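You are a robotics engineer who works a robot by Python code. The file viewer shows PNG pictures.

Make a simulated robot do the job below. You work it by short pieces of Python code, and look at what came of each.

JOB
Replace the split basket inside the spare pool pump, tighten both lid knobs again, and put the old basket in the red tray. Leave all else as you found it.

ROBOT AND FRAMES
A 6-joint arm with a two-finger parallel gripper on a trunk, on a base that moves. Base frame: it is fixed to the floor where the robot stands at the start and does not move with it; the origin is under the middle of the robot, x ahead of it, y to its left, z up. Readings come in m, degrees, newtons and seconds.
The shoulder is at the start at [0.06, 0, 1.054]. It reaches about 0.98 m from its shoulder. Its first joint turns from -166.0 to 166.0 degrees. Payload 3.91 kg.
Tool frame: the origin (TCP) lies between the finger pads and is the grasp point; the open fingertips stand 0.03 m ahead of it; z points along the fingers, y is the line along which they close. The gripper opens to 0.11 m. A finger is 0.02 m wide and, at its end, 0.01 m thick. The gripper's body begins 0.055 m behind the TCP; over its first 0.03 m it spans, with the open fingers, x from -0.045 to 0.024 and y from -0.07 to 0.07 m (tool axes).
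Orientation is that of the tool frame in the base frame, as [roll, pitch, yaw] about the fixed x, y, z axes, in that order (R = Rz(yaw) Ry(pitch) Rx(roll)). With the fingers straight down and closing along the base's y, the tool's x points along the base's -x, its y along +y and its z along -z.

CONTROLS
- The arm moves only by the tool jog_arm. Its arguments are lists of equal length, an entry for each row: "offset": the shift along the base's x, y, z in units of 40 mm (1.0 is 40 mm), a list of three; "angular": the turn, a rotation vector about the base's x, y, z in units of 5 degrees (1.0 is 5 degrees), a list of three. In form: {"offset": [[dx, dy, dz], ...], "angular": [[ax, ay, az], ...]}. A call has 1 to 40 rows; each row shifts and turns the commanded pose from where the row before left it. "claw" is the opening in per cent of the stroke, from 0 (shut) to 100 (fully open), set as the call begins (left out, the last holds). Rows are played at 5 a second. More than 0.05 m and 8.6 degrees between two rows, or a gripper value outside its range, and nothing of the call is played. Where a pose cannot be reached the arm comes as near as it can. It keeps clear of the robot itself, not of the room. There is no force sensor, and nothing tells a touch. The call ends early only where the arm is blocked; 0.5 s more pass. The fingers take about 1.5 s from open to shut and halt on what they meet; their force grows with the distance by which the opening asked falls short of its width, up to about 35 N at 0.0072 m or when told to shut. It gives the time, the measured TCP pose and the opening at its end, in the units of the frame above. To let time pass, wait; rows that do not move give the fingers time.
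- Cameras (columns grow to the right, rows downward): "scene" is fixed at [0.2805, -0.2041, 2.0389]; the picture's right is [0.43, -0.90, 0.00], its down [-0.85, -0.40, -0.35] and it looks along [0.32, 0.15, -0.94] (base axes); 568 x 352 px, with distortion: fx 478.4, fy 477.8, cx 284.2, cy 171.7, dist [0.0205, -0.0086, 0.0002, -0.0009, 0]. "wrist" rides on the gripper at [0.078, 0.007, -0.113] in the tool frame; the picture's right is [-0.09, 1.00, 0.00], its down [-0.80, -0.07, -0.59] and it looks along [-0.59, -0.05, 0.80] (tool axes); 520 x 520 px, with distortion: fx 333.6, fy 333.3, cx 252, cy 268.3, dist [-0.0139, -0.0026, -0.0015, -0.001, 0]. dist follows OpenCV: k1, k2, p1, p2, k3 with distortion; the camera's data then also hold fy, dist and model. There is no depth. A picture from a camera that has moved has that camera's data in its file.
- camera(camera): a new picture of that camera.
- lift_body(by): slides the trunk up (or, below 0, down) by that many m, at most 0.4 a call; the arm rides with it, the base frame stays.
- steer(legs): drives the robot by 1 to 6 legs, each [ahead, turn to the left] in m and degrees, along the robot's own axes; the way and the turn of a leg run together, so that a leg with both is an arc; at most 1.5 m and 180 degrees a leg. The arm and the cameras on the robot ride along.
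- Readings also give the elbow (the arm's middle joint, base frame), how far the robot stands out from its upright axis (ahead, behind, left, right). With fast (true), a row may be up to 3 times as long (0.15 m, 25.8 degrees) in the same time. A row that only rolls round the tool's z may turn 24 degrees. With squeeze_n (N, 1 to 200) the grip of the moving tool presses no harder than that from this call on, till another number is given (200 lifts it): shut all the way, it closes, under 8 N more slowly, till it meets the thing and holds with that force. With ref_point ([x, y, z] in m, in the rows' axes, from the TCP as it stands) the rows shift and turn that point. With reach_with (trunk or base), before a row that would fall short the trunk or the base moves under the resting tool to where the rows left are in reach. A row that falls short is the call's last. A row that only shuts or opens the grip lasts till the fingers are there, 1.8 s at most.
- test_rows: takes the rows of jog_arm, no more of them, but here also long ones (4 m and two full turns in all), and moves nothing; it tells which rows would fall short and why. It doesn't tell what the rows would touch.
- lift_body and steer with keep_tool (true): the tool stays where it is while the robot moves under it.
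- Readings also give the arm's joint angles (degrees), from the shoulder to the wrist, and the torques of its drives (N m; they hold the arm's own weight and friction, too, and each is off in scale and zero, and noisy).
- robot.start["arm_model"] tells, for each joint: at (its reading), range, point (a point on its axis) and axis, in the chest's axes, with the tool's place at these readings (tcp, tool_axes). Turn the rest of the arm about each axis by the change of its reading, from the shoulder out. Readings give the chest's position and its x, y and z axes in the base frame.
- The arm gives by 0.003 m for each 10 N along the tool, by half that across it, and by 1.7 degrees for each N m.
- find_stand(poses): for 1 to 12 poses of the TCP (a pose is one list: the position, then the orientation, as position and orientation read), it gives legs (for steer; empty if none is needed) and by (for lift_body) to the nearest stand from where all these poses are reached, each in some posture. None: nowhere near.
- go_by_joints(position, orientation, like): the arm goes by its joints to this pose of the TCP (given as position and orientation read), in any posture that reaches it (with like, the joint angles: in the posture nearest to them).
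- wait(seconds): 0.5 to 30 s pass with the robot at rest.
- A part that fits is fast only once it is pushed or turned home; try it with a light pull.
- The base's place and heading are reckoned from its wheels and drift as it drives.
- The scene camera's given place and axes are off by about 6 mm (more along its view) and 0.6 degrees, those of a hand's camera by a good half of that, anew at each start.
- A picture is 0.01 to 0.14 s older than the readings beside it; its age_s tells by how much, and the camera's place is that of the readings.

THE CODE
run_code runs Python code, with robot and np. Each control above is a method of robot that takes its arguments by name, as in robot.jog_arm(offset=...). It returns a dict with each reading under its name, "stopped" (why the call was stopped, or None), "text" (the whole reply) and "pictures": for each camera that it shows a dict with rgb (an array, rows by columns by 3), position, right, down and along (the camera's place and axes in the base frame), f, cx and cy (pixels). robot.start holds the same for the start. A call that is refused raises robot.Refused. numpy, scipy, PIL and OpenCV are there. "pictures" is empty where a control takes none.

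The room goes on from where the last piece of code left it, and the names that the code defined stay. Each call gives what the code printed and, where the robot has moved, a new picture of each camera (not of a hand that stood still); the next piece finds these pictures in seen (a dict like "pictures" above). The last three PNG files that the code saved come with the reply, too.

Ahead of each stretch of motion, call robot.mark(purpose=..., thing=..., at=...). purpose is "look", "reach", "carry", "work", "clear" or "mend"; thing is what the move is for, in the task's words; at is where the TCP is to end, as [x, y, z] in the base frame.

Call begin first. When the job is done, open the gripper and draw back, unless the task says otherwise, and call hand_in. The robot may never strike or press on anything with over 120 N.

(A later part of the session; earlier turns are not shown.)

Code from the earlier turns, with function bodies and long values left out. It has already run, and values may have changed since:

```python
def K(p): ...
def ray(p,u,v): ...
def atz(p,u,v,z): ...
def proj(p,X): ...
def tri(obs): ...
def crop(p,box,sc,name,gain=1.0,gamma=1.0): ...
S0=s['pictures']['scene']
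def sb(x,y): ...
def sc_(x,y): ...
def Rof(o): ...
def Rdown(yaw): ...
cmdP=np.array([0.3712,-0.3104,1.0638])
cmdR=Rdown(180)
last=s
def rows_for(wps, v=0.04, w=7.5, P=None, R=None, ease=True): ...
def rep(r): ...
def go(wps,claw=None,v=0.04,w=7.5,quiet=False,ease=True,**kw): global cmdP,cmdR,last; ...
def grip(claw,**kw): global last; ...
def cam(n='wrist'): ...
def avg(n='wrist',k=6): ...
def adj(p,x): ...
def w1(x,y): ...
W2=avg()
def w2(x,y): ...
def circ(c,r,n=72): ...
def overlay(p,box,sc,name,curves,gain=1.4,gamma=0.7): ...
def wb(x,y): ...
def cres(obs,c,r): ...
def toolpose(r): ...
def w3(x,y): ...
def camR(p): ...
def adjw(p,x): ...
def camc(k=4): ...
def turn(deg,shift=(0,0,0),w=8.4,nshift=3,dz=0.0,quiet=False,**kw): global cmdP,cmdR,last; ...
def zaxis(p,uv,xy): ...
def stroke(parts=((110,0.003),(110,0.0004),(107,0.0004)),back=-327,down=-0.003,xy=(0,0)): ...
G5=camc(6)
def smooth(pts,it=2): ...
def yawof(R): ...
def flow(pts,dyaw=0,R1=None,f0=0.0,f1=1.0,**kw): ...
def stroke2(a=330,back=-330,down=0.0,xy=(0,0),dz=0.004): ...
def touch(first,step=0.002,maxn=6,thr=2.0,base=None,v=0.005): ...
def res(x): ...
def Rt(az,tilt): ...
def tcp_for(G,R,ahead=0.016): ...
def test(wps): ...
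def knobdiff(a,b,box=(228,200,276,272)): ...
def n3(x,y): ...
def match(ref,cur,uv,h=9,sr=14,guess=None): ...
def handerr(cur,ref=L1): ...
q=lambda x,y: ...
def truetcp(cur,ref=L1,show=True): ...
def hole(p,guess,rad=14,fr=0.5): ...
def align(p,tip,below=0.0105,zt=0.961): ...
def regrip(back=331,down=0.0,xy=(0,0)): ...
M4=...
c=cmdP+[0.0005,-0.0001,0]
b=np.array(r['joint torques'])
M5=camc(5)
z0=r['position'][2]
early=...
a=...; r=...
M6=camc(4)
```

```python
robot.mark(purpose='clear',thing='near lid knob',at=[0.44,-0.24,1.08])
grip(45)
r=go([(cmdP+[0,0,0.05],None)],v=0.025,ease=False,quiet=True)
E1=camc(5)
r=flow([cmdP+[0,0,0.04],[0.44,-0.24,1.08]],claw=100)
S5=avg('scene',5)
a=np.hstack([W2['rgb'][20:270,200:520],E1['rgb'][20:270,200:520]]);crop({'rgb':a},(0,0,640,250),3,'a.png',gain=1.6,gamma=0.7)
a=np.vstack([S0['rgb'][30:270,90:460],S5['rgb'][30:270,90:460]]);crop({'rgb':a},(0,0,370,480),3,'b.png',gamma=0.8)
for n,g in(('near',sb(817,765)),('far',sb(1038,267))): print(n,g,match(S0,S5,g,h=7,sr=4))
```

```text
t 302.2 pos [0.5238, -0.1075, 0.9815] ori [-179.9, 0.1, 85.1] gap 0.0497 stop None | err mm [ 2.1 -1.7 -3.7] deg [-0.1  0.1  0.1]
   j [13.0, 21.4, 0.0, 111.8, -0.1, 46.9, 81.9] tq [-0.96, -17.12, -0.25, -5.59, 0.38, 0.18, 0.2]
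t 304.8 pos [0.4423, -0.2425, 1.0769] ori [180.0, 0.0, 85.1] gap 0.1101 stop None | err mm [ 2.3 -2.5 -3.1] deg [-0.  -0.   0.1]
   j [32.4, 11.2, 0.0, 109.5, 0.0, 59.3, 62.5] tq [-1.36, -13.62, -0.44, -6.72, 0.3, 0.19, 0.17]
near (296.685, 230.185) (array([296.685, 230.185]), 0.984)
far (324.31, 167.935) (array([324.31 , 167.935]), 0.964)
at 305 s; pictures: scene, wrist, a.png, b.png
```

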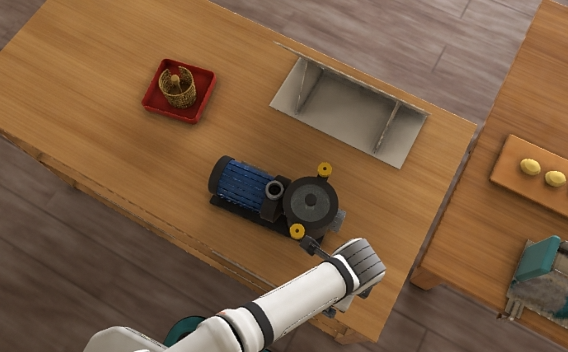

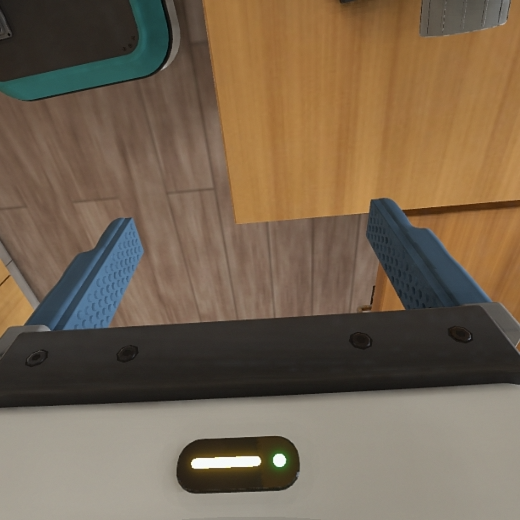

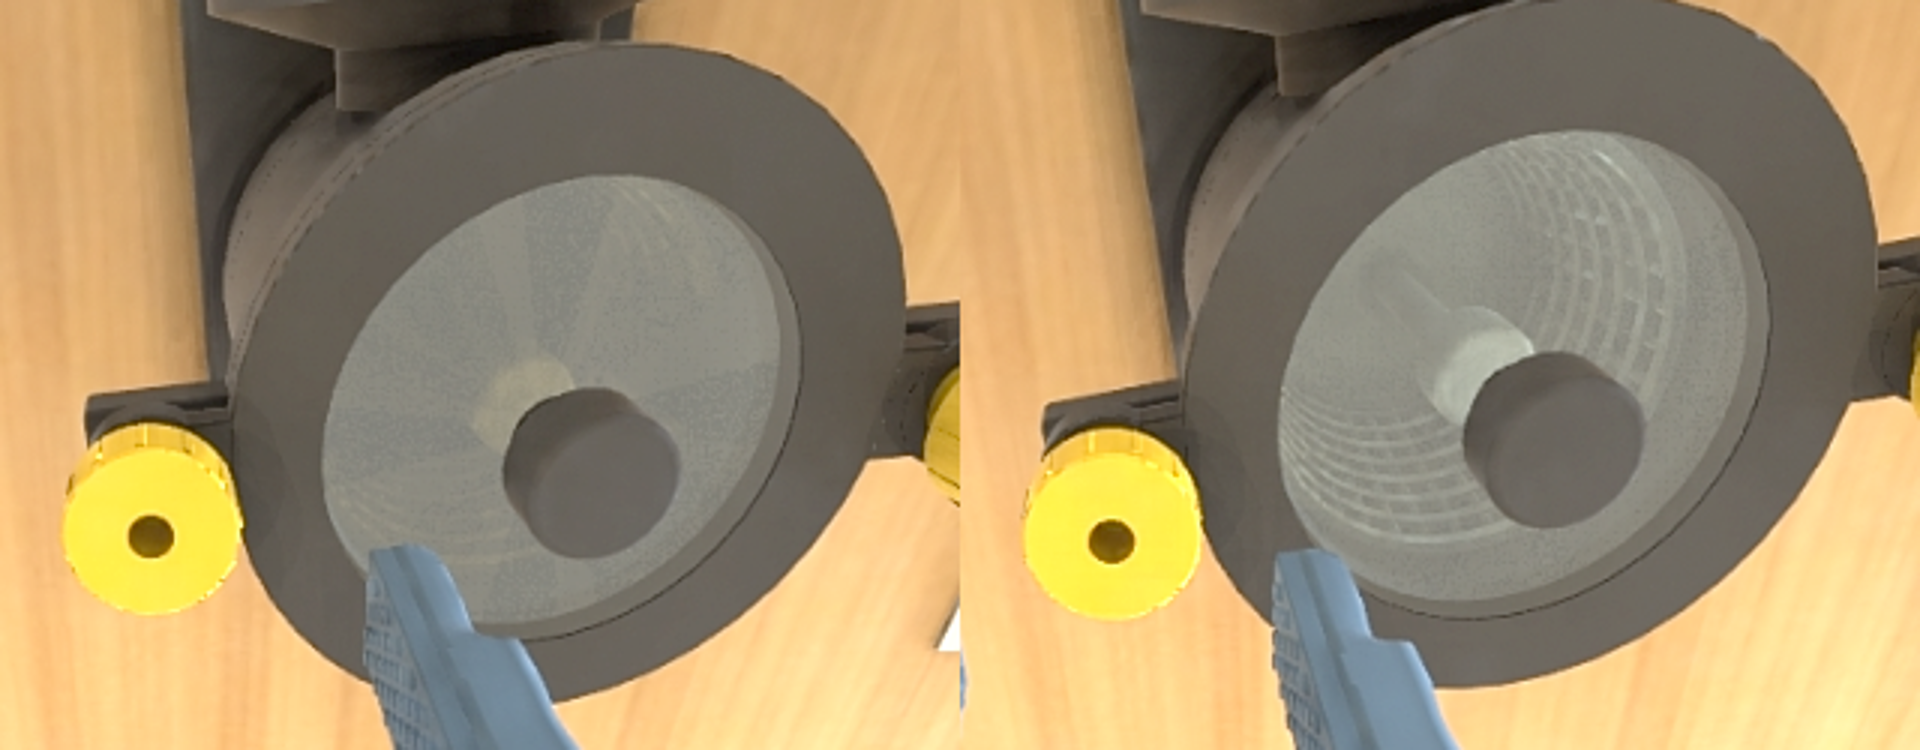

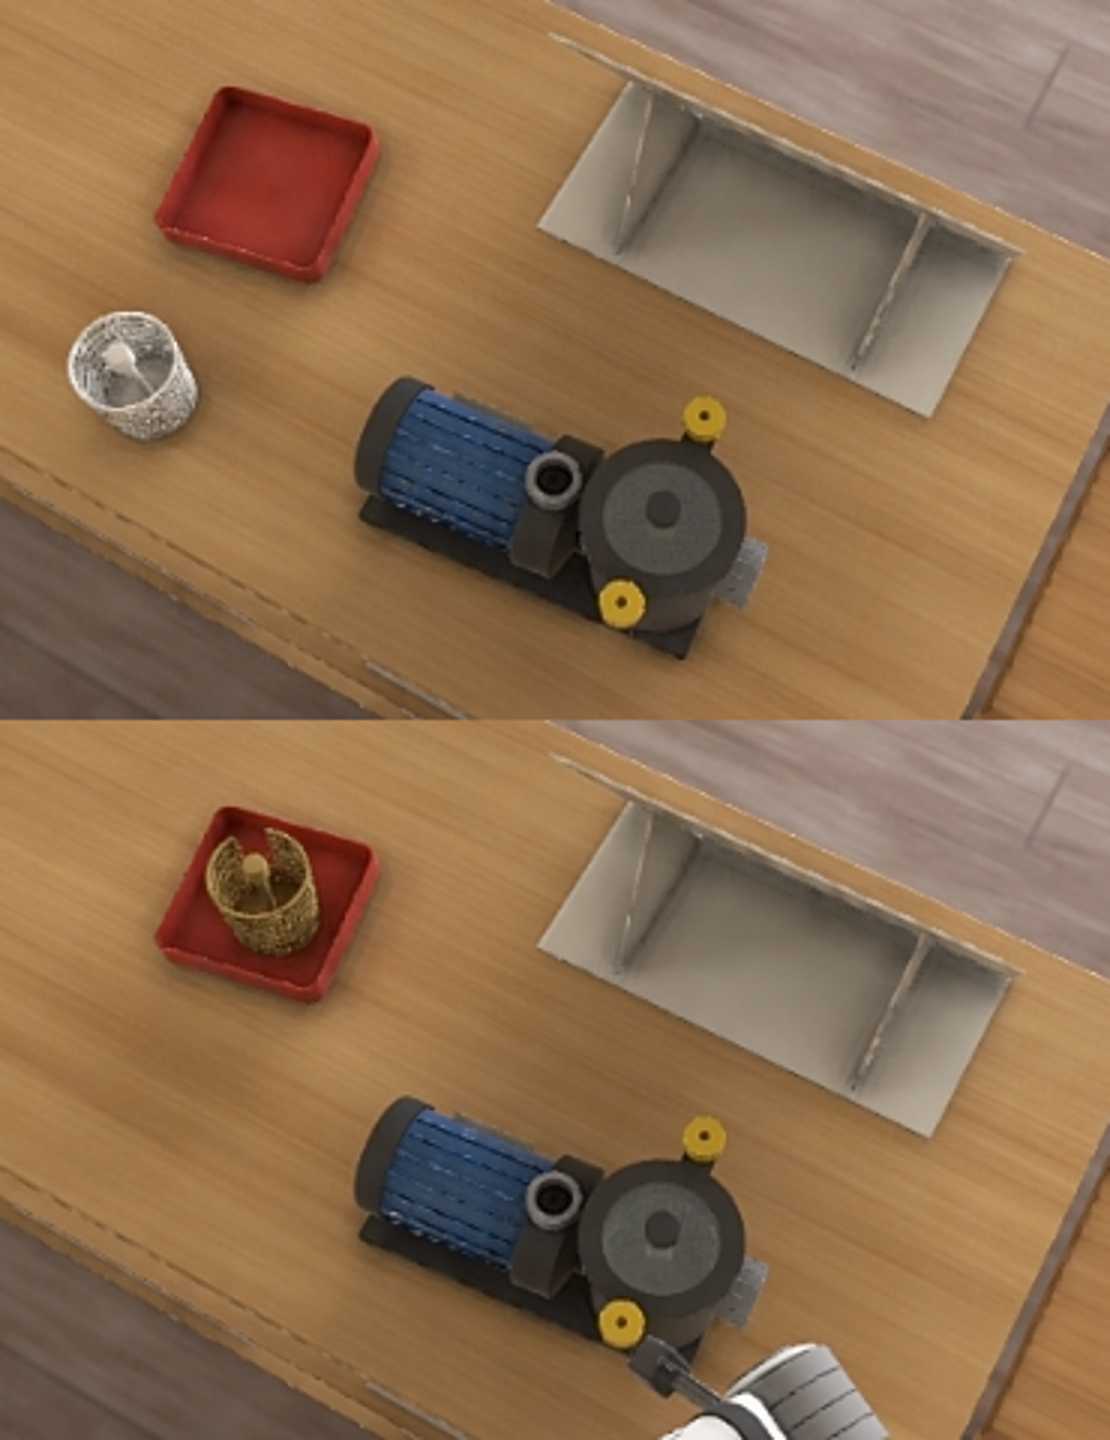

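Request:
hand_in()

```text
Handed in.
```

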